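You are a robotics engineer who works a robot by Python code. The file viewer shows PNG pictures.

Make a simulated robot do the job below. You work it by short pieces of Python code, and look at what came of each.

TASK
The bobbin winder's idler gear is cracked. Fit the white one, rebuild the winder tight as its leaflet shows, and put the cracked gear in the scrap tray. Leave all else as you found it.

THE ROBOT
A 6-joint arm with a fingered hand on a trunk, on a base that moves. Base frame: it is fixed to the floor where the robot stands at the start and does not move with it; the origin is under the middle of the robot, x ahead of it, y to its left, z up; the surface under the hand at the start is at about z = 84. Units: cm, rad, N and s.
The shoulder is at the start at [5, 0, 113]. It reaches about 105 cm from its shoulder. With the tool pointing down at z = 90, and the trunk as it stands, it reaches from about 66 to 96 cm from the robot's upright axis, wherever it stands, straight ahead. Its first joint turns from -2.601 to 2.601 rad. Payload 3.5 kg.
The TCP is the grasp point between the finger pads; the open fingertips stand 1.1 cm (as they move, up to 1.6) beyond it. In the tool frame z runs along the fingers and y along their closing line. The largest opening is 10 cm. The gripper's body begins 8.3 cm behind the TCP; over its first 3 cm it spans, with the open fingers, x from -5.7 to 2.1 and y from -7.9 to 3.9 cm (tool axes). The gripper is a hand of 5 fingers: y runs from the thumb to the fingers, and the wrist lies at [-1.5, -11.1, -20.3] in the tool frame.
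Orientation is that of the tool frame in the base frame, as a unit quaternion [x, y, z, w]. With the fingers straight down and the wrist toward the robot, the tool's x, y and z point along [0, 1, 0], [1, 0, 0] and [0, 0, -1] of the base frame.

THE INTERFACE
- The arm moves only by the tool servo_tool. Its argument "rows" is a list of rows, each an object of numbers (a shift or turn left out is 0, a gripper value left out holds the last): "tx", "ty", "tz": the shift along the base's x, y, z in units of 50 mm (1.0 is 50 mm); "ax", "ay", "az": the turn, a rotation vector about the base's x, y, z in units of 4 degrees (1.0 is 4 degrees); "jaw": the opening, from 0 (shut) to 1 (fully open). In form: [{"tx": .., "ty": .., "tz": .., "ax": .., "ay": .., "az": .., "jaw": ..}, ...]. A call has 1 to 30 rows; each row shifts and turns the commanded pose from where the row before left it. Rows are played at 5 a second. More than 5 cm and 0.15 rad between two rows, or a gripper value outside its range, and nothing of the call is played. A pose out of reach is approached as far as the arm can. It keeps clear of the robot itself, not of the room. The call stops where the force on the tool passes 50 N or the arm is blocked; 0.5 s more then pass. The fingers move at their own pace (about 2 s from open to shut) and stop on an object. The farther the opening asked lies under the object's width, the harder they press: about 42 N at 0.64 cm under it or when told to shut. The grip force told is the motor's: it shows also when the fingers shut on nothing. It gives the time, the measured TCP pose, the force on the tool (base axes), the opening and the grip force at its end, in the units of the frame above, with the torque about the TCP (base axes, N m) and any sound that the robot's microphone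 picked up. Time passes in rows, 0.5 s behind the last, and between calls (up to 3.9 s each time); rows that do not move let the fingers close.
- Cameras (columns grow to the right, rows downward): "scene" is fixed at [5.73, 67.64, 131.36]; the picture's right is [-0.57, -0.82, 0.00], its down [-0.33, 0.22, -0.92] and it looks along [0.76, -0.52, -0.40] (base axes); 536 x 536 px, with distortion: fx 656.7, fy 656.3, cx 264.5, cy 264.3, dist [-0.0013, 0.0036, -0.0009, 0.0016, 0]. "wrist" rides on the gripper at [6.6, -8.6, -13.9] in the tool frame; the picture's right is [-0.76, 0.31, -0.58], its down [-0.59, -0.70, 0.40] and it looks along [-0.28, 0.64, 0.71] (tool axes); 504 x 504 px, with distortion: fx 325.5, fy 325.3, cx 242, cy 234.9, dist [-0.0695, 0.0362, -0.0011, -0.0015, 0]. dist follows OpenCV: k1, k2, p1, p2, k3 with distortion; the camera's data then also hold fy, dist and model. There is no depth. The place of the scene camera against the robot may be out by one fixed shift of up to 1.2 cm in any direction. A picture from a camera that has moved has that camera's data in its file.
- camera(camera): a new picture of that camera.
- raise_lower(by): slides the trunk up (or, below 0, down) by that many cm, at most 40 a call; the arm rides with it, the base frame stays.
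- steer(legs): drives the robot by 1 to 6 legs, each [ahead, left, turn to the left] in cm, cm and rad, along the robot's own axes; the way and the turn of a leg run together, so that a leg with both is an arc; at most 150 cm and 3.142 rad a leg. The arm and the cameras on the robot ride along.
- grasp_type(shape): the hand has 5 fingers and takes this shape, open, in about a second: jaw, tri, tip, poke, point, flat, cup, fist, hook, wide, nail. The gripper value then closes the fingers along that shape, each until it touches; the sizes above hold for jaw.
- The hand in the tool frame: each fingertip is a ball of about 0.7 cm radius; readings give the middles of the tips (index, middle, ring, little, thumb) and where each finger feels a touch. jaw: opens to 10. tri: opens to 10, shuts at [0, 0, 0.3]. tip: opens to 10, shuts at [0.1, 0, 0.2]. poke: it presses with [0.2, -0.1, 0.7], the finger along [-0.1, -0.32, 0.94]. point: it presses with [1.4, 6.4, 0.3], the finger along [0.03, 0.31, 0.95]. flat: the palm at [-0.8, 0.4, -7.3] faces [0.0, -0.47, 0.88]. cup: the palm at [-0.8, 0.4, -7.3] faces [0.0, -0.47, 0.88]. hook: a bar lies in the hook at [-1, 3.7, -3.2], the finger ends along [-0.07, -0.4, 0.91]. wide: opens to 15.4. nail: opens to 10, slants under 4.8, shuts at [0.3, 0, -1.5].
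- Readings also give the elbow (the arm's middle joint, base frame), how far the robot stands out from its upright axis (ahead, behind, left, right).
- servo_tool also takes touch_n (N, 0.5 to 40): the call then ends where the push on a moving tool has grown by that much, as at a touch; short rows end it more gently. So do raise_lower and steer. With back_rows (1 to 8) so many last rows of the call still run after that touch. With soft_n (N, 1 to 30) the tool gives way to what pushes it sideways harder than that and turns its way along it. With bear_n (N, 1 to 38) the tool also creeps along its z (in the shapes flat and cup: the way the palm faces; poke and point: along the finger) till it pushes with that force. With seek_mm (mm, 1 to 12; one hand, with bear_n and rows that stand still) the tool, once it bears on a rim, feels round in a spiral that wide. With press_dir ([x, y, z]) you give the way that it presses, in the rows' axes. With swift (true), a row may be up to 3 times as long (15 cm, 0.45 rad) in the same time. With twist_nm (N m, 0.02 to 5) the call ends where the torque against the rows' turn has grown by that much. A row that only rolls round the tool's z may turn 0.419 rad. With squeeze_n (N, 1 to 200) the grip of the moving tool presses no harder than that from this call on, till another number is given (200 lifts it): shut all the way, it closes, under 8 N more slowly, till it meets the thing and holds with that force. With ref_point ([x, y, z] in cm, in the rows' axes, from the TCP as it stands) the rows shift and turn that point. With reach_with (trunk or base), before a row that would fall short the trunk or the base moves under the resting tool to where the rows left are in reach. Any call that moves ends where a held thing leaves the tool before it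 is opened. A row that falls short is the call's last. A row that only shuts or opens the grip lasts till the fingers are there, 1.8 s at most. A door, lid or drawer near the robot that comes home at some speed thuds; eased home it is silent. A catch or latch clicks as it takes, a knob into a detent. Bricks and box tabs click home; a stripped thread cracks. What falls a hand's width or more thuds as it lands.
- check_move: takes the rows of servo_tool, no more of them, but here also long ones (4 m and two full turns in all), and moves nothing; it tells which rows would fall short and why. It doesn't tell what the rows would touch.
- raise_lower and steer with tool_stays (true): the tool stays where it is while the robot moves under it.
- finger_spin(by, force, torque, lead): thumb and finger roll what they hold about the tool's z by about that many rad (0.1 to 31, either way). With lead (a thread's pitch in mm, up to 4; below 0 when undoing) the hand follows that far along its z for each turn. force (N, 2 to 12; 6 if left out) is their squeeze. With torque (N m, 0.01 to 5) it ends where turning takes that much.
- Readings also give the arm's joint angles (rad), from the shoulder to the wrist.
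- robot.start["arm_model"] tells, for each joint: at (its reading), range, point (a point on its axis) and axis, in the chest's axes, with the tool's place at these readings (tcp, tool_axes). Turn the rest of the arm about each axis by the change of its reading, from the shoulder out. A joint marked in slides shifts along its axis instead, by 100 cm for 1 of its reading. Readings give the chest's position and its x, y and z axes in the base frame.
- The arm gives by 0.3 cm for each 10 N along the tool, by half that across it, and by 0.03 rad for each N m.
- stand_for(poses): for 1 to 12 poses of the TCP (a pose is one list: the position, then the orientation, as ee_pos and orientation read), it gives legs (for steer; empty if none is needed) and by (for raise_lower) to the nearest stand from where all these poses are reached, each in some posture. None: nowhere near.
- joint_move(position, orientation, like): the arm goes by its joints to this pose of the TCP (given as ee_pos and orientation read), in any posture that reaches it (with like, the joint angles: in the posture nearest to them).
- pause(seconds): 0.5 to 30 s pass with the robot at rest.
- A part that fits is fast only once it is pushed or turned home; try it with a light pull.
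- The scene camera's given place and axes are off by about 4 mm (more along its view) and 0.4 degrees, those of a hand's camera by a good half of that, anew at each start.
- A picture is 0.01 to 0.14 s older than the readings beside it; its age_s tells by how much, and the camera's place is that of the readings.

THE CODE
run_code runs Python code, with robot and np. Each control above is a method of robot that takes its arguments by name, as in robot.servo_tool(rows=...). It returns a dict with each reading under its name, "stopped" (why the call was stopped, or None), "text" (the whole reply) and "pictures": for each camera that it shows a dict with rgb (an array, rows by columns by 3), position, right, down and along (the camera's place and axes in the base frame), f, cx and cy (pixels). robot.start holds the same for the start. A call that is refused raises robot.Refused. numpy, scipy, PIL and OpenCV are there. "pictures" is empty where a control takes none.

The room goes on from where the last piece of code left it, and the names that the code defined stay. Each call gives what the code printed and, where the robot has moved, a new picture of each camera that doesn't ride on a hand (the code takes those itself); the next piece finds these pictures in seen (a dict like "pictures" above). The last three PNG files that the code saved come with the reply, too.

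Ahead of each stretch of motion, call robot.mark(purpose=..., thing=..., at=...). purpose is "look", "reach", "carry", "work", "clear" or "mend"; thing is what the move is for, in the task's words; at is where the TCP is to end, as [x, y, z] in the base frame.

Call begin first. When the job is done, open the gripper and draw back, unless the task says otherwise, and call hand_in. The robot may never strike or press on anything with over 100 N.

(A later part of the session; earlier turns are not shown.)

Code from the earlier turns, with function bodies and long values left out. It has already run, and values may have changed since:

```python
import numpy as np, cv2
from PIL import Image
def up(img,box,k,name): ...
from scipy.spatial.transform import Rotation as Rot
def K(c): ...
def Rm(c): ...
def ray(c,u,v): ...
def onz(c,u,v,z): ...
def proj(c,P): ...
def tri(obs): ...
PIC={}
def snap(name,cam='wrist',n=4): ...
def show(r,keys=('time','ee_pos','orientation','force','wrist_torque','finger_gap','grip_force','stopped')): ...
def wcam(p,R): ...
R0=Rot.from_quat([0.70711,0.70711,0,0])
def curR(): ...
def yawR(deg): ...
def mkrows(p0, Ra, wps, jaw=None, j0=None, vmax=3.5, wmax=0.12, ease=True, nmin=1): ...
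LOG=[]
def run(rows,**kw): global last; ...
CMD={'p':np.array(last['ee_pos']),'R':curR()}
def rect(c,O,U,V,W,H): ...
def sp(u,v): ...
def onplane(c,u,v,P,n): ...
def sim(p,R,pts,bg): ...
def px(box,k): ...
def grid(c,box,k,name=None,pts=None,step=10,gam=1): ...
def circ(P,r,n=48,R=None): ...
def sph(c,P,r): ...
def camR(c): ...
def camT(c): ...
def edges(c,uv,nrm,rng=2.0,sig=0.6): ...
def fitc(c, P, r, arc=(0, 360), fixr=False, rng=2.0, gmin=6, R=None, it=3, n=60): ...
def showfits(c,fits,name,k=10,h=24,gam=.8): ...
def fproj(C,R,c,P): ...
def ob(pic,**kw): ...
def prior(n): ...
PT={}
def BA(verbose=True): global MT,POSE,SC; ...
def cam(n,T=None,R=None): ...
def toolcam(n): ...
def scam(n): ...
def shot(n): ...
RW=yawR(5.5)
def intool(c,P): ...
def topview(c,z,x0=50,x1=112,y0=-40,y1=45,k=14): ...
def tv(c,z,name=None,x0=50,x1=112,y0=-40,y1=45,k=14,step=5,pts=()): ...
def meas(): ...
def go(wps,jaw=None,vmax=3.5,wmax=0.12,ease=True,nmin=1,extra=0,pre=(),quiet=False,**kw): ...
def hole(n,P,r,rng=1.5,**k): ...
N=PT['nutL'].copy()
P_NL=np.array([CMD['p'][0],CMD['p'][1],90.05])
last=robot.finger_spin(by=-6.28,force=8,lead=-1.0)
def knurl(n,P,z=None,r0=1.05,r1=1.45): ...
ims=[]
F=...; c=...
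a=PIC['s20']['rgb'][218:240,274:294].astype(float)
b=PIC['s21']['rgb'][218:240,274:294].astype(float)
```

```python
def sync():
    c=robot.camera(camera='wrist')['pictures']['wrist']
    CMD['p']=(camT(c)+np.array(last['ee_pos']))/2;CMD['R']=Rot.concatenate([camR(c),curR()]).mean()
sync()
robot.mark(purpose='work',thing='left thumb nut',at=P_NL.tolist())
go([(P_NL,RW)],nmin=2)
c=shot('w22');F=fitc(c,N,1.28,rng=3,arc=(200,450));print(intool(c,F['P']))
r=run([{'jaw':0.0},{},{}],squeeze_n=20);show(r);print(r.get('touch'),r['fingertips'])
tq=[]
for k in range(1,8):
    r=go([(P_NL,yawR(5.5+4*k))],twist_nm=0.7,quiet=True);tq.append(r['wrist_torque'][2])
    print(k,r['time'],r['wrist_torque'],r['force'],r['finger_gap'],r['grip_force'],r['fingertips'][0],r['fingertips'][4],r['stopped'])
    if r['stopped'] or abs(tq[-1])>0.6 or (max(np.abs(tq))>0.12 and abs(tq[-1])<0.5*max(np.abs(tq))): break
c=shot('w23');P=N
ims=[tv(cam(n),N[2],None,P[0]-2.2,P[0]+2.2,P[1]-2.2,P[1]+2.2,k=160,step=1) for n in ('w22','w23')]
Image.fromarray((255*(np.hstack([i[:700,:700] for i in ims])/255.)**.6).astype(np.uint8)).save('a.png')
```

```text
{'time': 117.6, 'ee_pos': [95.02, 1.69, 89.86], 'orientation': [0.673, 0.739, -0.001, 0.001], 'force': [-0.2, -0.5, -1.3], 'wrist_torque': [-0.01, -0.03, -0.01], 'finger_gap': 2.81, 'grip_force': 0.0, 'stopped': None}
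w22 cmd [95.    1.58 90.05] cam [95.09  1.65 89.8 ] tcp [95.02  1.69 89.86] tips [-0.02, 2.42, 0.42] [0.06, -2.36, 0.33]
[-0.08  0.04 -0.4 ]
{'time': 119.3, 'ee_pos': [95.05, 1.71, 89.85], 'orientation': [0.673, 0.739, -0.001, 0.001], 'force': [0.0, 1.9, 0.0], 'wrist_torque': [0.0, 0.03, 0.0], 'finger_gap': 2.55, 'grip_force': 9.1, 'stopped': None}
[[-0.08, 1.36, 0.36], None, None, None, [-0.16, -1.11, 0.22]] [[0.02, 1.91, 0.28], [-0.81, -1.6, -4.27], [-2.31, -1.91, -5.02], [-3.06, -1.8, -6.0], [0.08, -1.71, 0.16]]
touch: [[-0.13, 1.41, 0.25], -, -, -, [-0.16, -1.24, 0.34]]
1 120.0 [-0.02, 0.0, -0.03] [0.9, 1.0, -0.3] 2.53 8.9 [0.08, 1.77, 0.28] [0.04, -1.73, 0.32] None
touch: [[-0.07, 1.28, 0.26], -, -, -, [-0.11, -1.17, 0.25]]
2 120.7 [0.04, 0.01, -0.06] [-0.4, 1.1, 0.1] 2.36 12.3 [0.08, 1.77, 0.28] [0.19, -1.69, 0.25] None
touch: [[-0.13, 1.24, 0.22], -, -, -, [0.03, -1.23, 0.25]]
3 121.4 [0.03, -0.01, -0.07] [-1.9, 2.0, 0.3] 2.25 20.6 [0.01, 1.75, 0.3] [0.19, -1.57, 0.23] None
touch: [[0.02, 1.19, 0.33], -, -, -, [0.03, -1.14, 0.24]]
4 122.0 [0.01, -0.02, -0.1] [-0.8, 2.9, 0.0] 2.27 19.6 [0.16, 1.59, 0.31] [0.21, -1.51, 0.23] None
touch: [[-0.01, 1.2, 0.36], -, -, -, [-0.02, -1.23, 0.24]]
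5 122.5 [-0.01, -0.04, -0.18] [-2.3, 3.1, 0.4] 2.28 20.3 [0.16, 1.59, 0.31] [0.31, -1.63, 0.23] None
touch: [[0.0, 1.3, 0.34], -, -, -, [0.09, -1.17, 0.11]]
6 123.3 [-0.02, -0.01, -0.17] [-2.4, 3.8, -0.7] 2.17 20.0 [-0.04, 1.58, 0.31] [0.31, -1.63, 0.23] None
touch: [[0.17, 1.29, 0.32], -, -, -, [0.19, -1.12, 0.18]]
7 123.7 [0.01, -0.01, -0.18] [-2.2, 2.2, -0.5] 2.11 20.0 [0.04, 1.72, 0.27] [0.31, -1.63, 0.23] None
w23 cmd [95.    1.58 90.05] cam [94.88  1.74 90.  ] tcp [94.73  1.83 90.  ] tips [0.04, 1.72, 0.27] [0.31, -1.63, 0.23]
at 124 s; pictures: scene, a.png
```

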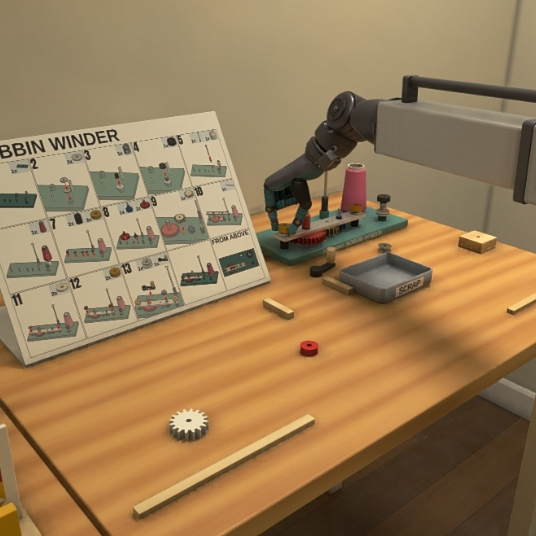

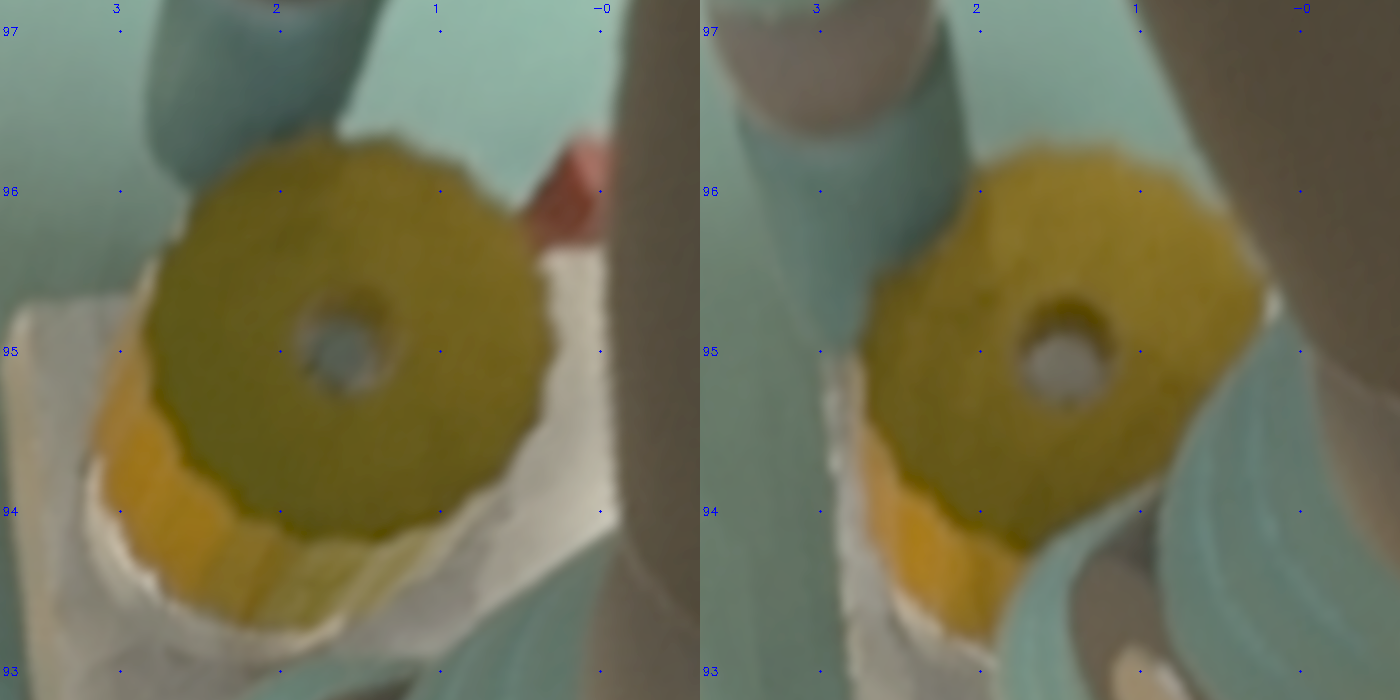

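```python
def phase(n,P,arcs,z=None,nk=18,r=1.28,plot=False):
    c=cam(n);F=fitc(c,P,.33,rng=3);F=fitc(c,F['P'],.33,rng=1.2);P=F['P'];m=360
    Q=circ(P,r,m);uv=proj(c,Q);nr=proj(c,circ(P,r+.1,m))-uv;sc=np.linalg.norm(nr,axis=1);nr/=sc[:,None]
    d,g=edges(c,uv,nr,2.5,sig=.4);d=d/sc*.1;t=np.arange(m);ok=np.zeros(m,bool)
    for a,b in arcs: ok|=((t-a)%360)<=b-a
    ok&=g>3;tr=np.radians(t[ok]);A=np.c_[np.ones(ok.sum()),np.cos(tr),np.sin(tr),np.cos(nk*tr),np.sin(nk*tr)]
    x=np.linalg.lstsq(A,d[ok],rcond=None)[0];return np.degrees(np.arctan2(x[4],x[3]))/nk,np.hypot(x[3],x[4]),P
for nk in (16,18,20): print(nk,[np.round(phase(n,N,[(-60,0),(90,160)],nk=nk)[:2],3).tolist() for n in ('w20','w21','w22','w23')])
r=go([(P_NL,yawR(43.5))],twist_nm=0.7,wmax=.07,extra=2)
c=shot('w24');P=N
print(np.round(phase('w24',N,[(-50,10),(100,165)])[:2],3))
ims=[tv(cam(n),N[2],None,P[0]-2.2,P[0]+2.2,P[1]-2.2,P[1]+2.2,k=160,step=1) for n in ('w23','w24')]
Image.fromarray((255*(np.hstack([i[:700,:700] for i in ims])/255.)**.6).astype(np.uint8)).save('a.png')
snap('s24','scene');Image.fromarray(np.hstack([grid(scam(n),(255,195,415,275),5,gam=.8) for n in('s21','s24')])).save('b.png')
```

```text
16 [[-10.409, 0.024], [-8.182, 0.021], [-8.55, 0.022], [9.214, 0.002]]
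18 [[5.564, 0.03], [7.129, 0.017], [7.688, 0.027], [8.073, 0.012]]
20 [[0.309, 0.021], [0.512, 0.013], [2.376, 0.019], [3.16, 0.011]]
{'time': 125.0, 'ee_pos': [94.51, 1.89, 90.09], 'orientation': [0.397, 0.918, 0.0, 0.0], 'force': [-8.8, 6.7, -0.3], 'wrist_torque': [0.01, -0.01, -0.08], 'finger_gap': 2.06, 'grip_force': 19.8, 'stopped': None}
mean force: [-7.7, 6.08, -0.33]
touch: [[-0.1, 1.1, 0.3], -, -, -, [-0.32, -1.2, 0.22]]
w24 cmd [95.    1.58 90.05] cam [94.72  1.97 89.99] tcp [94.51  1.89 90.09] tips [0.09, 1.4, 0.33] [-0.17, -1.61, 0.21]
[-8.6   0.01]
at 125 s; pictures: scene, a.png, b.png
```

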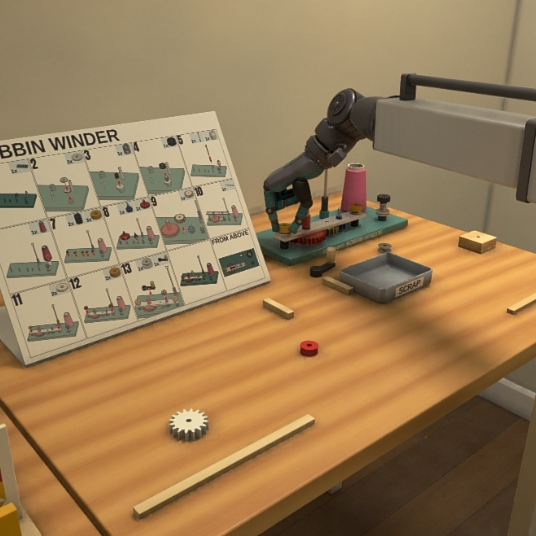

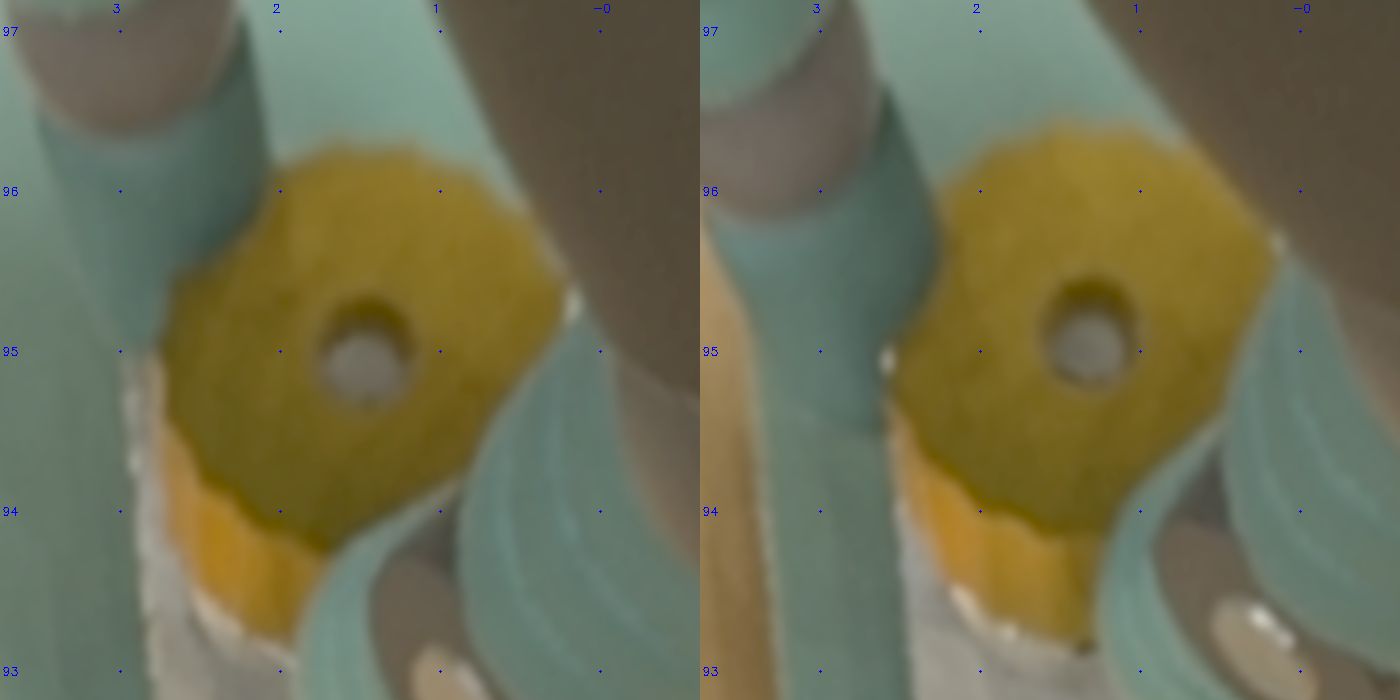

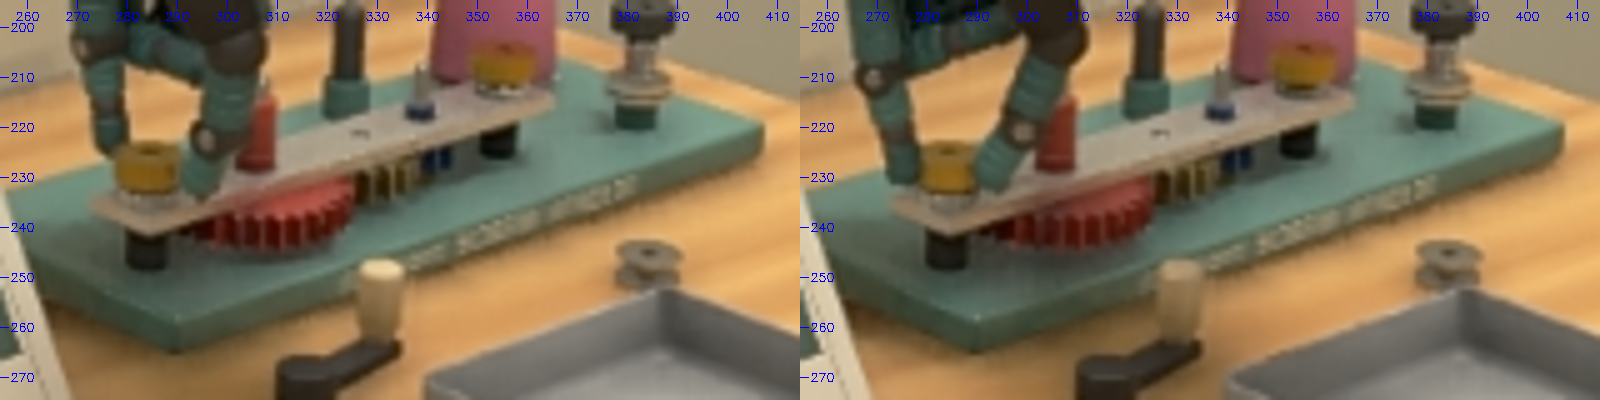

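```python
robot.mark(purpose='mend',thing='left thumb nut',at=P_NL.tolist())
r=run([{'jaw':0.36}]);show(r)
last=robot.grasp_type(shape='tri')
go([(P_NL+[-.08,-.04,0.05],yawR(-5))],jaw=.36)
c=shot('w25');F=fitc(c,N,.33,rng=3);F=fitc(c,F['P'],.33,rng=1.2);print(intool(c,F['P']))
print([np.round(phase(n,N,[(-60,0),(90,160)])[:2],3).tolist() for n in ('w20','w21','w22','w25')])
ims=[tv(cam(n),N[2],None,P[0]-2.2,P[0]+2.2,P[1]-2.2,P[1]+2.2,k=160,step=1) for n in ('w22','w25')]
Image.fromarray((255*(np.hstack([i[:700,:700] for i in ims])/255.)**.6).astype(np.uint8)).save('a.png')
```

```text
{'time': 127.7, 'ee_pos': [94.59, 2.11, 89.91], 'orientation': [0.397, 0.918, -0.001, -0.001], 'force': [0.9, -0.1, -0.3], 'wrist_torque': [-0.03, 0.03, 0.01], 'finger_gap': 3.67, 'grip_force': 0.0, 'stopped': None}
{'time': 130.8, 'ee_pos': [94.92, 1.7, 90.05], 'orientation': [0.738, 0.674, -0.001, 0.0], 'force': [-0.4, 0.5, 1.2], 'wrist_torque': [0.0, 0.01, -0.02], 'finger_gap': 3.55, 'grip_force': 0.1, 'stopped': None}
w25 cmd [94.92  1.54 90.1 ] cam [94.85  1.56 90.02] tcp [94.92  1.7  90.05] tips [0.87, 2.5, 0.32] [0.1, -2.63, 0.36]
[-0.03  0.15 -0.25]
[[5.564, 0.03], [7.129, 0.017], [7.688, 0.027], [6.979, 0.019]]
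at 131 s; pictures: scene, a.png
```

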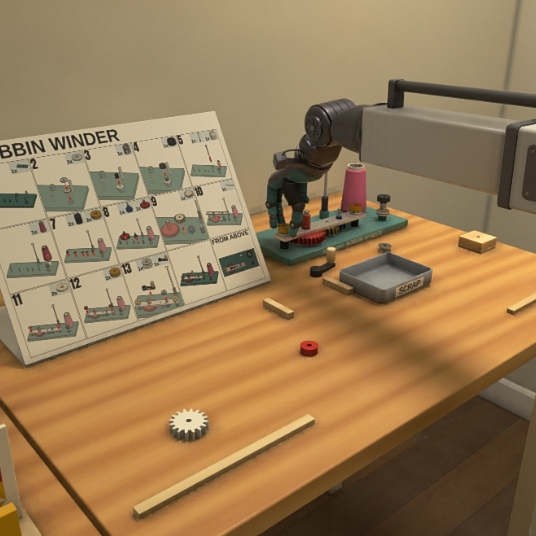

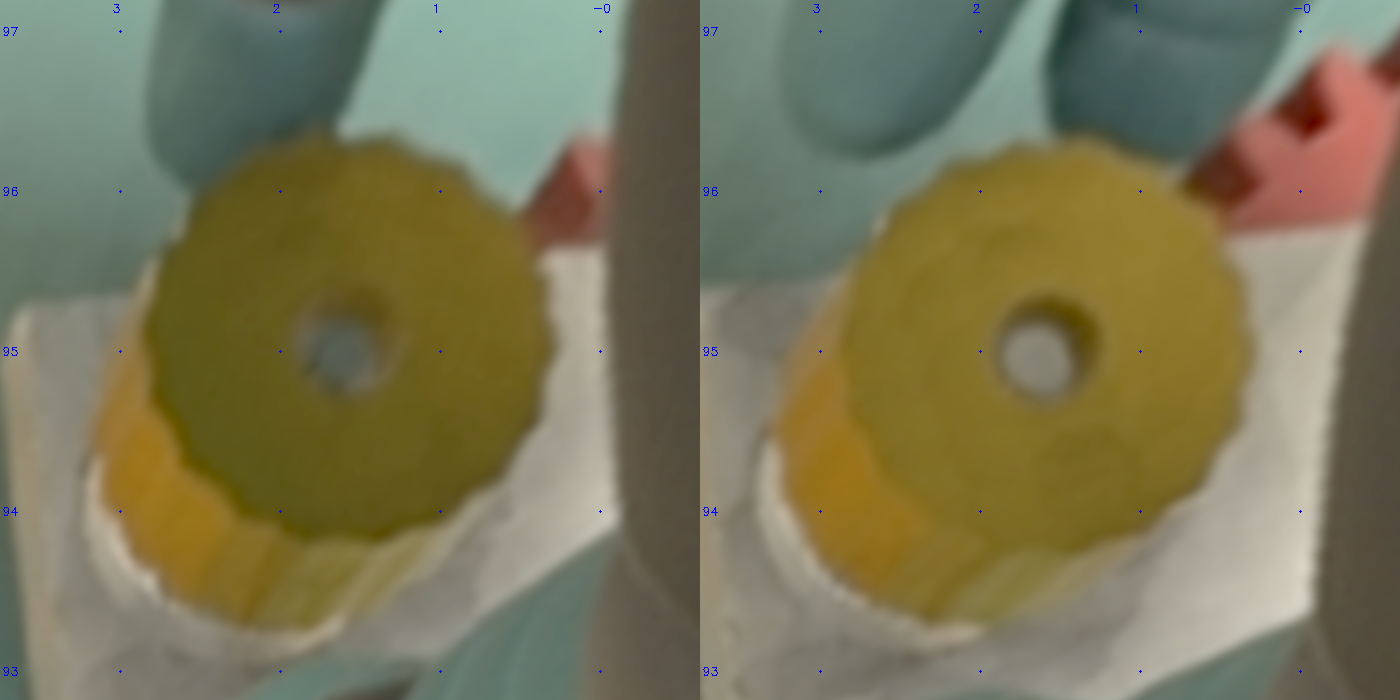

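```python
AM=robot.start['arm_model']
def FK(q,chest,axes):
    p=np.array(AM['tcp'],float);R=np.array(AM['tool_axes'],float).T
    for i in reversed(range(7)):
        d=q[i]-AM['at'][i];a=np.array(AM['axis'][i],float)
        if np.linalg.norm(a)<1e-6: continue
        a/=np.linalg.norm(a)
        if AM['slides'][i]: p=p+a*100*d
        else: Q=Rot.from_rotvec(a*d).as_matrix();o=np.array(AM['point'][i]);p=o+Q@(p-o);R=Q@R
    A=np.array(axes).T;return np.array(chest)+A@p,A@R
for L in LOG[-14:]:
    p,R=FK(L['joint angles'],L['chest position'],L['chest axes'])
    print(L['time'],L['ee_pos'],p,L['joint angles'],L['chest position'],L['robot x, y, heading'],L['force'],round(np.degrees((Rot.from_quat(L['orientation'])*R0.inv()).as_rotvec()[2]),1))
```

```text
52.2 [95.0, 1.5, 92.65] [95.    1.52 92.59] [0.014, 1.569, 0.0, 0.223, 0.082, -0.927, -0.136] [8.69, 0.11, 113.01] [8.87, 0.08, -0.0] [0.4, 0.3, 0.6] 5.4
53.7 [95.04, 1.64, 90.11] [94.91  1.35 89.97] [0.016, 1.532, 0.0, 0.223, 0.084, -0.892, -0.14] [8.69, 0.11, 113.01] [8.87, 0.08, -0.0] [-0.3, -1.2, -0.2] 5.4
117.6 [95.02, 1.69, 89.86] [94.95  1.58 89.98] [0.012, 1.532, 0.0, 0.223, 0.079, -0.89, -0.138] [8.69, 0.11, 113.01] [8.87, 0.08, -0.0] [-0.2, -0.5, -1.3] 5.4
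119.3 [95.05, 1.71, 89.85] [94.98  1.65 90.01] [0.012, 1.532, 0.0, 0.223, 0.079, -0.888, -0.138] [8.69, 0.19, 113.03] [8.87, 0.09, -0.0] [0.0, 1.9, 0.0] 5.4
120.0 [95.04, 1.72, 89.87] [95.01  1.67 90.  ] [0.021, 1.532, 0.0, 0.225, 0.133, -0.895, -0.234] [8.69, 0.19, 113.03] [8.87, 0.08, -0.0] [0.9, 1.0, -0.3] 9.2
120.7 [95.05, 1.69, 89.89] [95.    1.59 90.01] [0.035, 1.531, 0.0, 0.227, 0.204, -0.904, -0.342] [8.67, 0.19, 113.03] [8.87, 0.09, -0.0] [-0.4, 1.1, 0.1] 13.3
121.4 [95.08, 1.79, 89.98] [94.85  1.66 90.  ] [0.044, 1.532, 0.0, 0.23, 0.257, -0.929, -0.431] [8.68, 0.2, 113.03] [8.87, 0.09, -0.0] [-1.9, 2.0, 0.3] 17.1
122.0 [94.96, 1.8, 90.02] [94.91  1.83 90.01] [0.051, 1.532, 0.0, 0.234, 0.309, -0.948, -0.527] [8.67, 0.19, 113.03] [8.87, 0.08, -0.0] [-0.8, 2.9, 0.0] 21.1
122.5 [94.96, 1.82, 90.04] [94.96  1.87 89.95] [0.059, 1.532, 0.0, 0.239, 0.354, -0.974, -0.616] [8.67, 0.21, 113.02] [8.87, 0.09, -0.0] [-2.3, 3.1, 0.4] 25.1
123.3 [94.92, 1.8, 90.06] [94.85  1.86 89.94] [0.068, 1.532, 0.0, 0.243, 0.4, -1.004, -0.703] [8.67, 0.21, 113.03] [8.87, 0.08, -0.0] [-2.4, 3.8, -0.7] 29.2
123.7 [94.73, 1.83, 90.0] [94.91  1.66 90.07] [0.077, 1.534, 0.0, 0.248, 0.436, -1.033, -0.782] [8.67, 0.19, 113.03] [8.87, 0.08, -0.0] [-2.2, 2.2, -0.5] 32.9
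125.0 [94.51, 1.89, 90.09] [94.89  1.71 90.01] [0.093, 1.534, 0.0, 0.264, 0.52, -1.131, -0.976] [8.75, 0.09, 113.03] [8.86, 0.09, -0.0] [-8.8, 6.7, -0.3] 43.2
127.7 [94.59, 2.11, 89.91] [94.85  1.79 89.91] [0.091, 1.534, 0.0, 0.262, 0.518, -1.129, -0.974] [8.89, 0.05, 112.99] [8.87, 0.08, -0.0] [0.9, -0.1, -0.3] 43.2
130.8 [94.92, 1.7, 90.05] [95.09  1.5  90.1 ] [-0.016, 1.534, 0.0, 0.22, -0.082, -0.894, 0.136] [8.89, 0.06, 112.99] [8.87, 0.08, -0.0] [-0.4, 0.5, 1.2] -5.2
at 131 s; pictures: none, as the robot has not moved
```

```python
robot.mark(purpose='work',thing='left thumb nut',at=P_NL.tolist())
P0=CMD['p'].copy()
r=run([{'jaw':0.0},{},{},{}],squeeze_n=40);show(r);print(r.get('touch'),r['fingertips'])
tq=[]
for k in range(1,7):
    r=go([(P0,yawR(-5+5*k))],twist_nm=0.8,quiet=True);tq.append(r['wrist_torque'][2])
    print(k,r['time'],r['ee_pos'],r['wrist_torque'],r['force'],r['finger_gap'],r['grip_force'],r['fingertips'][0],r['fingertips'][4],r['stopped'])
    if r['stopped'] or abs(tq[-1])>0.7 or np.linalg.norm(r['force'])>12 or (max(np.abs(tq))>0.12 and abs(tq[-1])<0.5*max(np.abs(tq))): break
c=shot('w26');P=N
ims=[tv(cam(n),N[2],None,P[0]-2.2,P[0]+2.2,P[1]-2.2,P[1]+2.2,k=160,step=1) for n in ('w25','w26')]
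Image.fromarray((255*(np.hstack([i[:700,:700] for i in ims])/255.)**.6).astype(np.uint8)).save('a.png')
```

```text
{'time': 133.1, 'ee_pos': [94.88, 1.7, 90.03], 'orientation': [0.737, 0.676, 0.0, 0.001], 'force': [1.7, 3.0, 0.0], 'wrist_torque': [0.02, -0.07, 0.06], 'finger_gap': 0.98, 'grip_force': 40.0, 'stopped': None}
[[0.66, 0.97, 0.37], [-0.88, 1.27, 0.36], None, None, [0.02, -1.04, 0.26]] [[0.9, 1.3, 0.35], [-0.86, 1.65, 0.48], [-2.31, -2.0, -5.23], [-3.08, -1.79, -6.09], [0.01, -1.38, 0.33]]
touch: [[0.65, 1.07, 0.31], [-0.93, 1.25, 0.42], -, -, [0.1, -1.05, 0.37]]
1 133.7 [94.89, 1.65, 90.03] [0.05, -0.08, -0.06] [2.2, 2.9, 0.4] 0.98 40.1 [0.88, 1.38, 0.45] [0.18, -1.4, 0.28] None
touch: [[0.7, 1.08, 0.29], [-0.89, 1.21, 0.4], -, -, [0.18, -1.07, 0.28]]
2 134.3 [95.0, 1.73, 90.03] [-0.03, -0.03, -0.09] [2.6, 1.2, -0.3] 1.0 39.8 [0.88, 1.38, 0.45] [0.39, -1.37, 0.31] None
touch: [[0.73, 1.02, 0.35], [-0.82, 1.13, 0.35], -, -, [0.12, -1.0, 0.28]]
3 135.0 [95.03, 1.7, 90.02] [0.0, 0.04, -0.14] [2.3, 0.8, -0.2] 0.99 40.0 [0.88, 1.38, 0.45] [0.38, -1.34, 0.33] None
touch: [[0.61, 0.88, 0.24], [-0.91, 1.28, 0.38], -, -, [0.11, -0.87, 0.18]]
4 135.7 [94.8, 1.86, 90.08] [-0.01, -0.06, -0.12] [-0.6, 6.4, -1.2] 0.79 39.7 [0.93, 1.0, 0.4] [0.33, -1.23, 0.2] None
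touch: [[0.9, 0.69, 0.28], [-0.8, 1.36, 0.38], -, -, [0.18, -0.88, 0.09]]
5 136.4 [94.7, 1.72, 90.03] [-0.04, -0.12, -0.29] [-1.1, 5.4, -0.1] 1.16 40.0 [1.1, 0.93, 0.26] [0.41, -1.23, 0.24] None
touch: [[0.64, 0.78, 0.24], [-0.78, 1.37, 0.41], -, -, [0.15, -0.83, 0.17]]
6 137.0 [94.71, 1.75, 90.02] [0.02, -0.1, -0.26] [-1.4, 7.6, -0.7] 0.91 40.3 [0.89, 0.98, 0.26] [0.28, -1.12, 0.15] None
w26 cmd [94.92  1.54 90.1 ] cam [94.8   1.83 90.06] tcp [94.71  1.75 90.02] tips [0.89, 0.98, 0.26] [0.28, -1.12, 0.15]
at 137 s; pictures: scene, a.png
```

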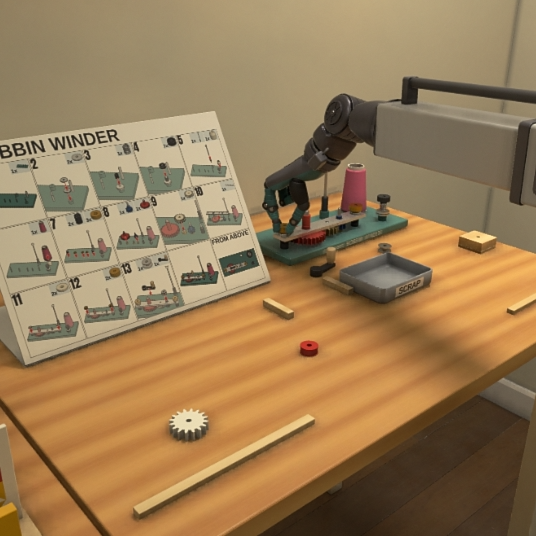

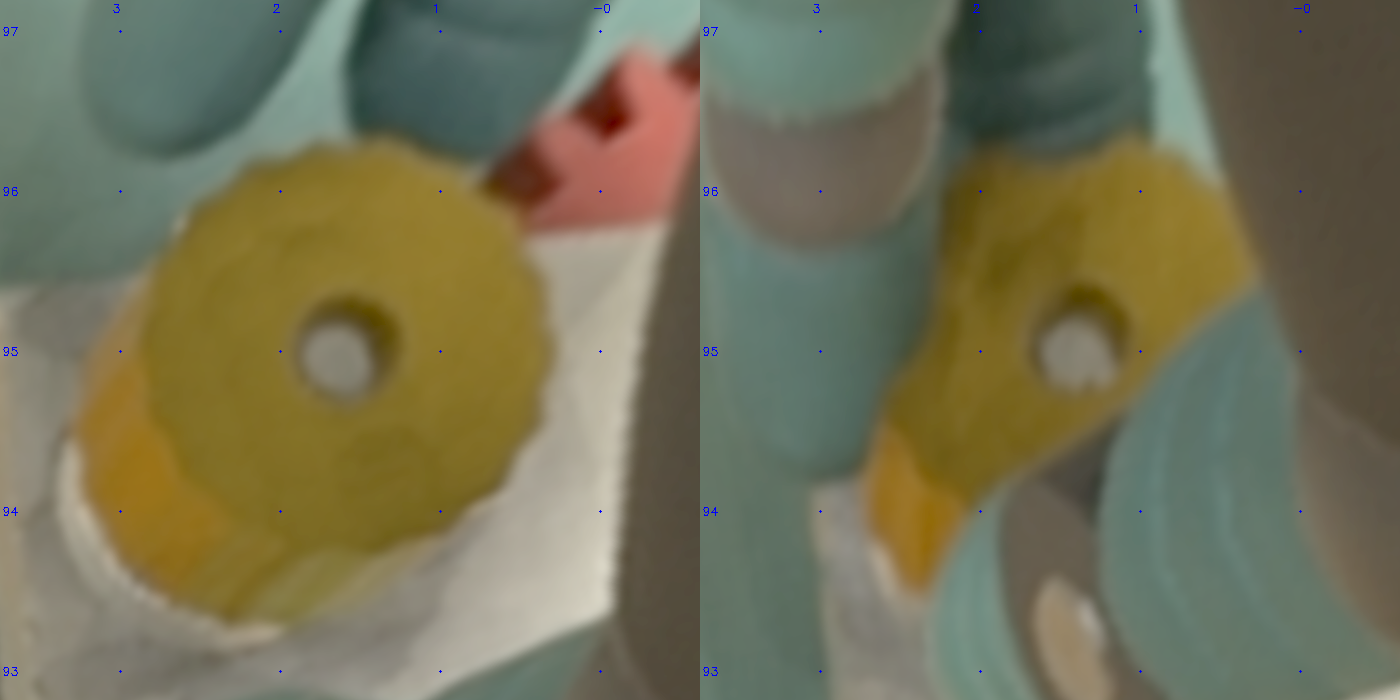

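```python
last=robot.pause(seconds=1.0);print(last['text'])
c=shot('w27');grid(c,(180,240,300,360),8,'a.png',gam=.6)
snap('s27','scene');Image.fromarray(np.hstack([grid(scam(n),(255,195,325,265),10,gam=.8) for n in('s21','s27')])).save('b.png')
```

```text
time: 138.0
ee_pos: [94.71, 1.75, 90.02]
orientation: [0.541, 0.841, 0.0, 0.003]
force: [-2.3, 8.5, -0.3]
mean force: [-2.58, 8.23, 0.01]
wrist_torque: [-0.02, -0.09, -0.31]
finger_gap: 0.91
grip_force: 39.9
shape: tri
fingertips: [[0.89, 0.98, 0.26], [-1.01, 1.71, 0.37], [-2.3, -1.88, -5.5], [-3.18, -1.64, -6.21], [0.28, -1.12, 0.15]]
touch: [[0.63, 0.7, 0.26], [-0.8, 1.42, 0.36], -, -, [0.07, -0.92, 0.23]]
joint angles: [0.059, 1.534, 0.0, 0.236, 0.347, -0.972, -0.604]
elbow: [75.25, -3.65, 110.84]
trunk travel left (down, up): [-62.5, 8.5]
robot x, y, heading: [8.87, 0.09, -0.0]
stands out: [91.5, 31.6, 31.0, 31.0]
chest position: [8.83, 0.17, 112.96]
chest axes: [[1.0, 0.0, 0.0004], [0.0, 1.0, -0.0013], [-0.0004, 0.0013, 1.0]]
w27 cmd [94.92  1.54 90.1 ] cam [94.8   1.83 90.06] tcp [94.71  1.75 90.02] tips [0.89, 0.98, 0.26] [0.28, -1.12, 0.15]
at 138 s; pictures: scene, a.png, b.png
```

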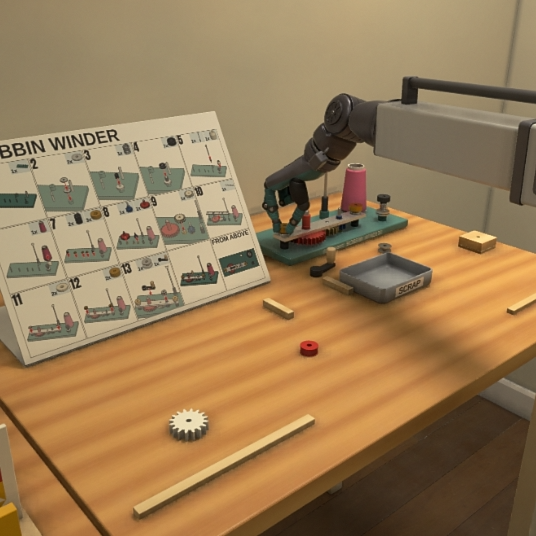

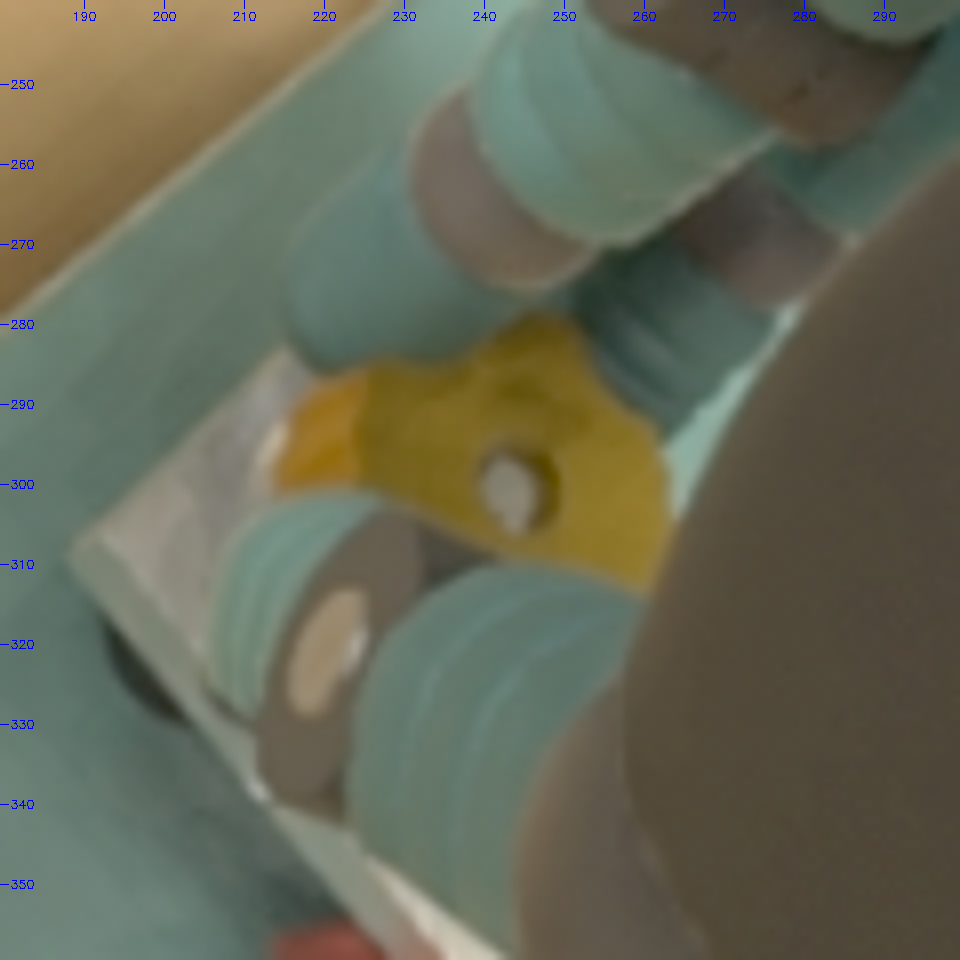

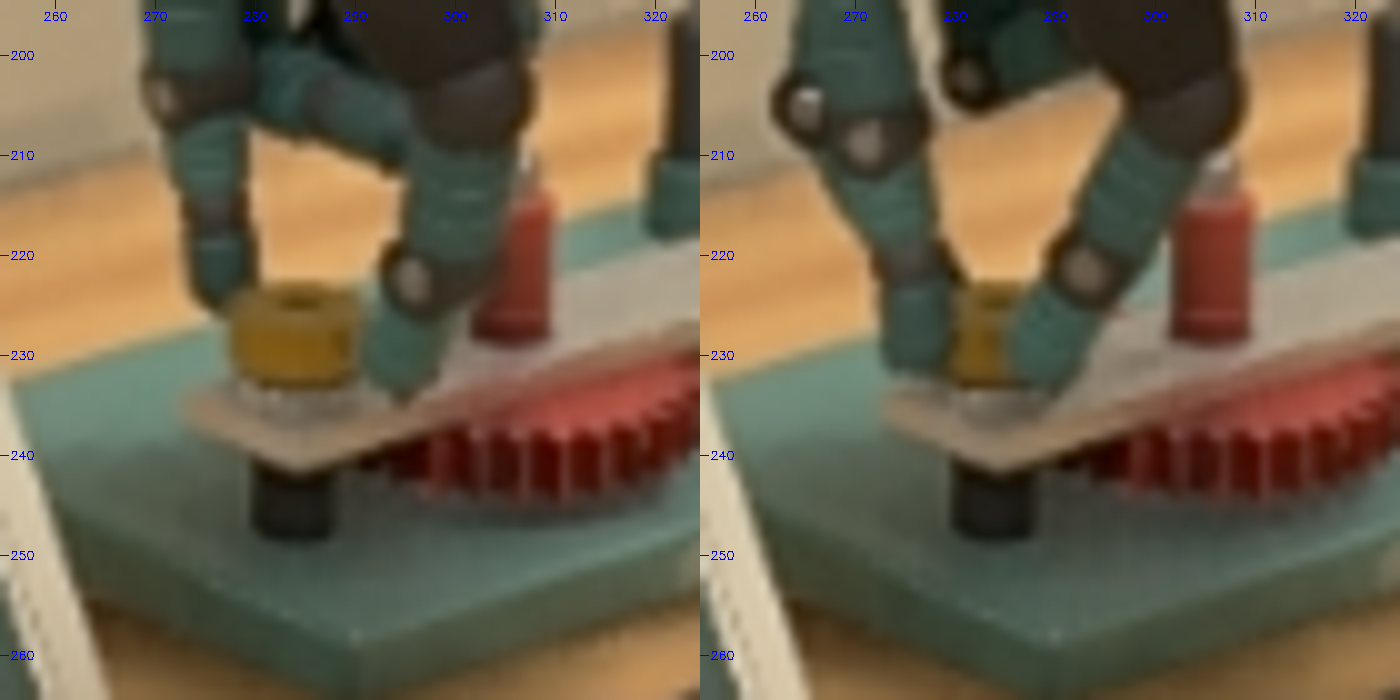

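```python
tq=[0.3]
for k in range(1,5):
    r=go([(P0+np.array([.1,-.14,0])*k,yawR(25+5*k))],twist_nm=0.6,quiet=True);tq.append(r['wrist_torque'][2])
    print(k,r['time'],r['ee_pos'],r['wrist_torque'],r['force'],r['finger_gap'],r['grip_force'],r['fingertips'][0],r['fingertips'][4],r['stopped'])
    if r['stopped'] or abs(tq[-1])>0.7 or np.linalg.norm(r['force'])>14 or abs(tq[-1])<0.5*max(np.abs(tq)): break
c=shot('w28');P=N
ims=[tv(cam(n),N[2],None,P[0]-2.2,P[0]+2.2,P[1]-2.2,P[1]+2.2,k=160,step=1) for n in ('w27','w28')]
Image.fromarray((255*(np.hstack([i[:700,:700] for i in ims])/255.)**.6).astype(np.uint8)).save('a.png')
```

```text
touch: [[0.69, 0.84, 0.27], [-0.72, 1.4, 0.42], -, -, [0.09, -0.89, 0.16]]
1 138.6 [94.73, 1.8, 90.08] [0.04, -0.07, -0.26] [-6.7, 8.1, 0.0] 0.75 40.6 [1.02, 0.94, 0.27] [0.4, -1.1, 0.23] None
touch: [[0.64, 0.76, 0.22], [-0.81, 1.41, 0.41], -, -, [0.24, -0.86, 0.24]]
2 139.1 [94.74, 1.76, 90.09] [0.02, -0.04, -0.28] [-10.6, 9.3, 0.4] 0.79 39.7 [1.02, 0.94, 0.27] [0.4, -1.1, 0.23] None
w28 cmd [95.12  1.26 90.1 ] cam [94.79  1.75 89.95] tcp [94.74  1.76 90.09] tips [1.02, 0.94, 0.27] [0.4, -1.1, 0.23]
at 139 s; pictures: scene, a.png
```

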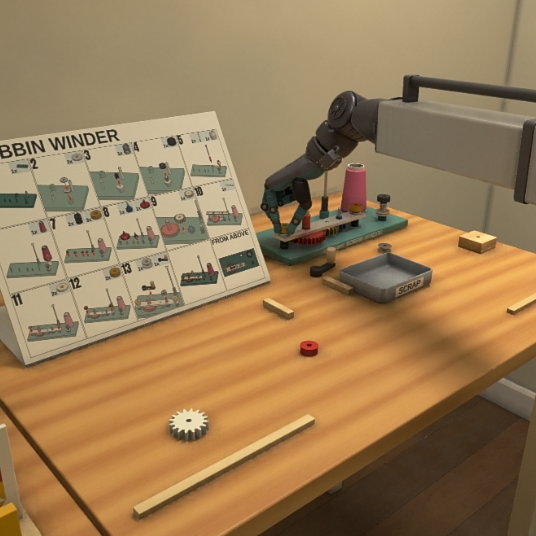

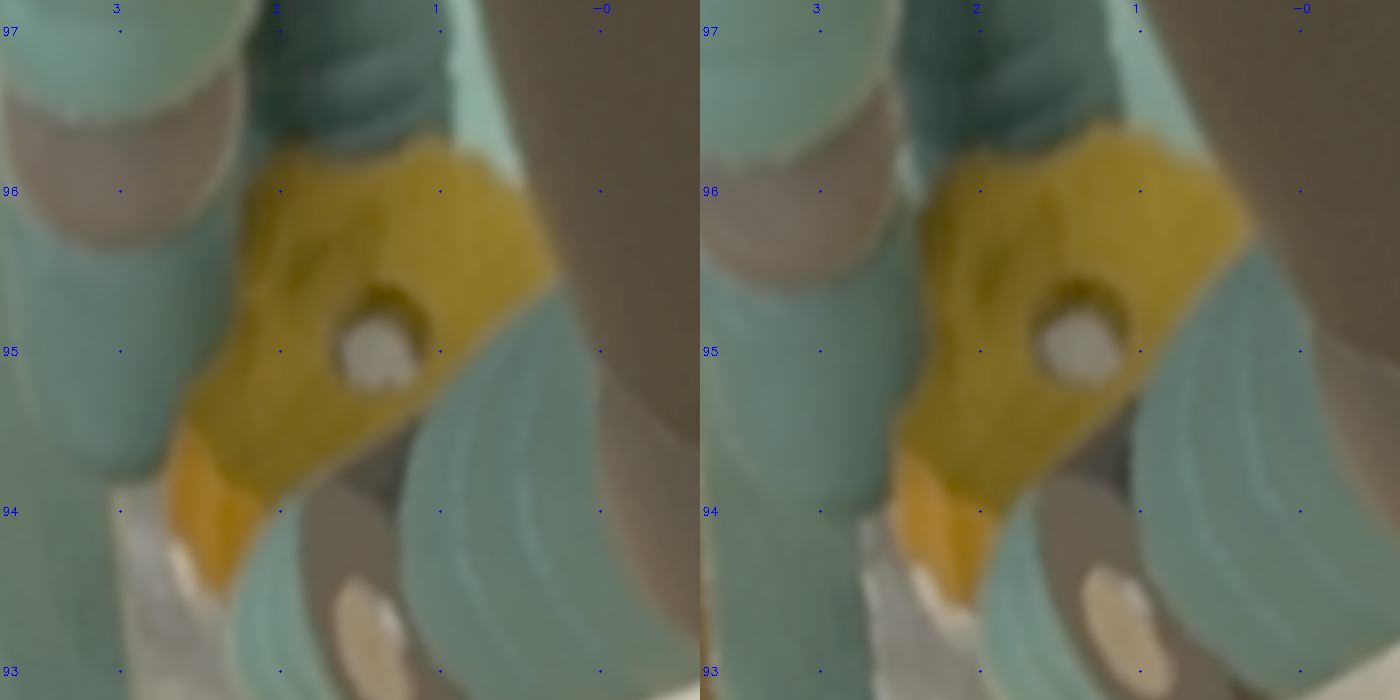

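```python
def turn_steps(y0,y1,step,lim=0.6,gain=.03,stop=None,dz=0):
    n=int(np.ceil(abs(y1-y0)/step));out=[]
    for k in range(1,n+1):
        Fv=np.array(last['force'])*[1,1,0];d=np.clip(gain*Fv,-.25,.25)+[0,0,dz/n]
        rows=mkrows(CMD['p'],CMD['R'],[(CMD['p']+d,yawR(y0+(y1-y0)*k/n))],wmax=.14,ease=False)
        r=run(rows,twist_nm=lim)
        if r['stopped']: sync()
        else: CMD['p']=CMD['p']+d;CMD['R']=yawR(y0+(y1-y0)*k/n)
        out.append(r['wrist_torque'][2]);print(round(y0+(y1-y0)*k/n,1),r['time'],r['ee_pos'],r['wrist_torque'],r['force'],r['finger_gap'],r['grip_force'],r['stopped'],r.get('heard',''))
        if r['stopped'] or (stop and stop(out)): break
    return out
turn_steps(35,67,8)
c=shot('w29');P=N;print(last['text'])
ims=[tv(cam(n),N[2],None,P[0]-2.2,P[0]+2.2,P[1]-2.2,P[1]+2.2,k=160,step=1) for n in ('w28','w29')]
Image.fromarray((255*(np.hstack([i[:700,:700] for i in ims])/255.)**.6).astype(np.uint8)).save('a.png')
```

```text
43.0 139.6 [94.64, 1.74, 90.09] [0.01, -0.09, -0.2] [-6.8, 3.3, 0.2] 0.8 40.1 None 
51.0 140.3 [94.42, 1.75, 90.09] [0.03, -0.11, -0.21] [-8.3, 4.0, -0.8] 0.7 40.0 None 
59.0 141.0 [94.06, 1.63, 90.1] [0.22, -0.03, -0.06] [-8.9, -1.5, 0.0] 0.5 39.8 None 
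67.0 141.7 [94.19, 1.38, 89.85] [0.19, -0.06, 0.03] [-1.3, -6.9, 0.8] 0.36 40.3 None 
w29 cmd [94.17  1.68 90.1 ] cam [94.25  1.54 89.96] tcp [94.19  1.38 89.85] tips [0.31, -1.37, -0.69] [-0.87, -1.22, 0.01]
time: 141.7
ee_pos: [94.19, 1.38, 89.85]
orientation: [0.2, 0.98, 0.0, 0.002]
force: [-1.3, -6.9, 0.8]
wrist_torque: [0.19, -0.06, 0.03]
finger_gap: 0.36
grip_force: 40.3
shape: tri
fingertips: [[0.31, -1.37, -0.69], [-0.64, 1.96, 0.56], [-2.3, -1.88, -5.5], [-3.18, -1.64, -6.21], [-0.87, -1.22, 0.01]]
touch: [-, [-0.59, 1.57, 0.52], -, -, [-0.81, -0.69, -0.03]]
joint angles: [0.12, 1.536, 0.0, 0.3, 0.63, -1.37, -1.368]
elbow: [81.18, -8.22, 110.53]
joints allow a turn about the tool's z of: [2.793, -0.175]
trunk travel left (down, up): [-62.5, 8.5]
robot x, y, heading: [8.88, 0.07, -0.0]
stands out: [92.0, 31.6, 31.0, 31.0]
chest position: [8.76, 0.01, 112.9]
chest axes: [[1.0, -0.0004, 0.0003], [0.0004, 1.0, 0.0001], [-0.0003, -0.0001, 1.0]]
at 142 s; pictures: scene, a.png
```

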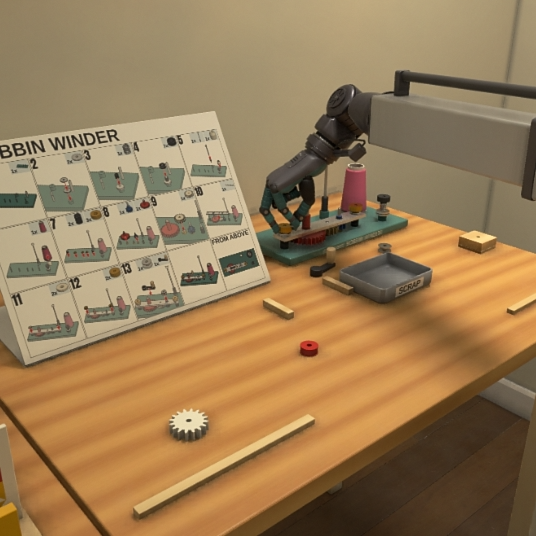

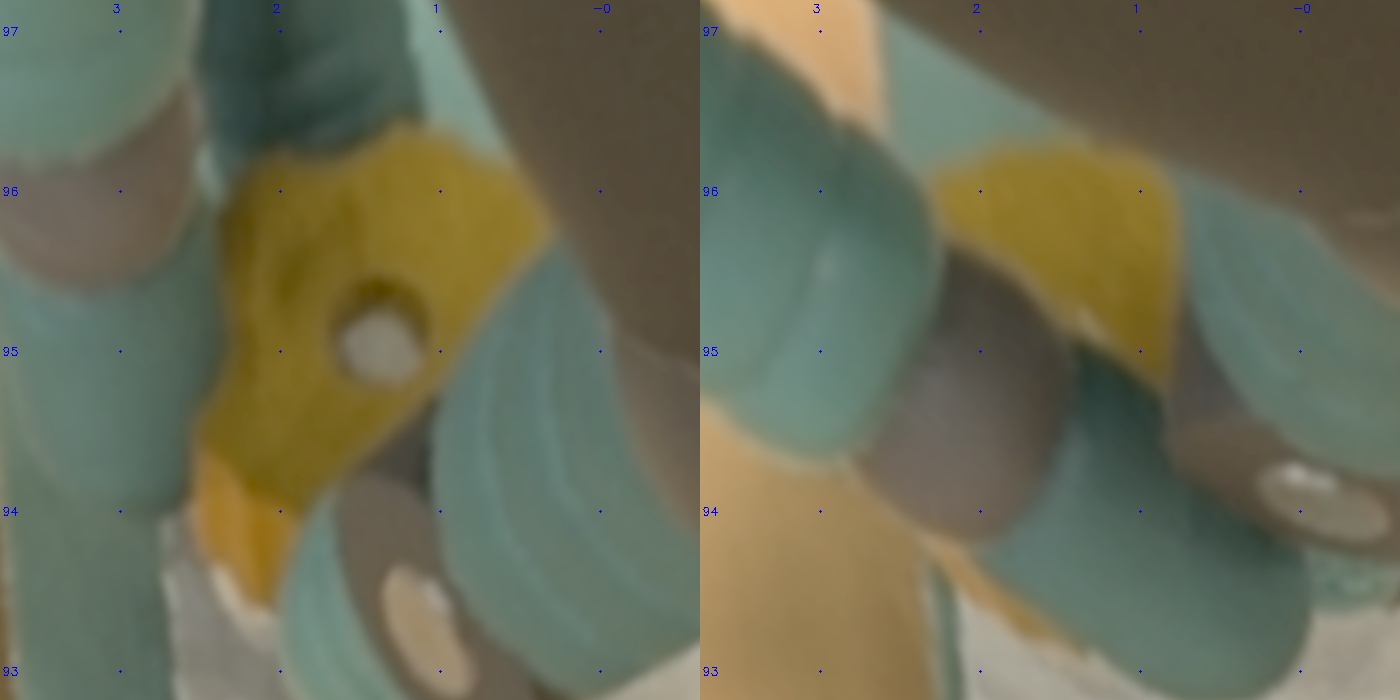

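```python
robot.mark(purpose='work',thing='left thumb nut',at=P_NL.tolist())
r=run([{'jaw':0.42}]);show(r);print(r['fingertips'])
go([(np.array([94.9,1.3,90.1]),yawR(50)),(np.array([94.97,1.5,90.1]),RW)],jaw=.42,wmax=.14)
last=robot.grasp_type(shape='tip')
r=run([{'jaw':0.34}]);show(r)
c=shot('w30');F=fitc(c,N,.33,rng=3);F=fitc(c,F['P'],.33,rng=1.2);print(intool(c,F['P']))
print([np.round(phase(n,N,[(-60,0),(90,160)])[:2],3).tolist() for n in ('w22','w25','w30')])
ims=[tv(cam(n),N[2],None,P[0]-2.2,P[0]+2.2,P[1]-2.2,P[1]+2.2,k=160,step=1) for n in ('w22','w30')]
Image.fromarray((255*(np.hstack([i[:700,:700] for i in ims])/255.)**.6).astype(np.uint8)).save('a.png')
snap('s30','scene');Image.fromarray(np.hstack([grid(scam(n),(255,195,415,275),5,gam=.8) for n in('s21','s30')])).save('b.png')
def nutprof(n,box=(218,240,282,287)):
    im=PIC[n]['rgb'][box[0]:box[1],box[2]:box[3]].astype(float);return (im[...,0]-im[...,2]).mean(1).round()
for n in ('s20','s21','s30'): print(nutprof(n))
```

```text
{'time': 144.4, 'ee_pos': [94.2, 1.41, 89.82], 'orientation': [0.199, 0.98, 0.001, 0.001], 'force': [0.2, -0.1, 0.0], 'wrist_torque': [0.03, 0.0, -0.02], 'finger_gap': 5.26, 'grip_force': 0.1, 'stopped': None}
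[[0.89, 3.71, 0.36], [-0.87, 3.19, 0.38], [-2.31, -1.67, -4.1], [-3.36, -1.75, -4.98], [-0.02, -2.84, 0.28]]
{'time': 147.0, 'ee_pos': [95.04, 1.51, 90.12], 'orientation': [0.674, 0.739, 0.0, 0.003], 'force': [0.1, -0.3, 0.5], 'wrist_torque': [0.01, 0.0, -0.03], 'finger_gap': 4.25, 'grip_force': 0.0, 'stopped': None}
{'time': 150.2, 'ee_pos': [94.9, 1.6, 90.16], 'orientation': [0.673, 0.74, 0.002, 0.002], 'force': [-0.7, -0.5, 0.1], 'wrist_torque': [0.0, -0.03, 0.02], 'finger_gap': 2.79, 'grip_force': 0.0, 'stopped': None}
w30 cmd [94.97  1.5  90.1 ] cam [95.03  1.6  90.08] tcp [94.9   1.6  90.16] tips [0.03, 2.06, 0.34] [0.02, -2.07, 0.15]
[ 0.03  0.05 -0.19]
[[7.688, 0.027], [6.979, 0.019], [0.775, 0.026]]
[126. 128. 129. 127. 117.  96.  76.  68.  72.  80.  89.  95.  96.  92.  78.  55.  35.  27.  27.  33.  41.  46.]
[125. 126. 127. 125. 113.  92.  73.  66.  70.  78.  88.  94.  96.  91.  77.  53.  35.  27.  28.  32.  40.  45.]
[126. 128. 129. 127. 115.  95.  76.  69.  71.  79.  86.  91.  92.  88.  74.  51.  32.  24.  25.  31.  40.  46.]
at 150 s; pictures: scene, a.png, b.png
```

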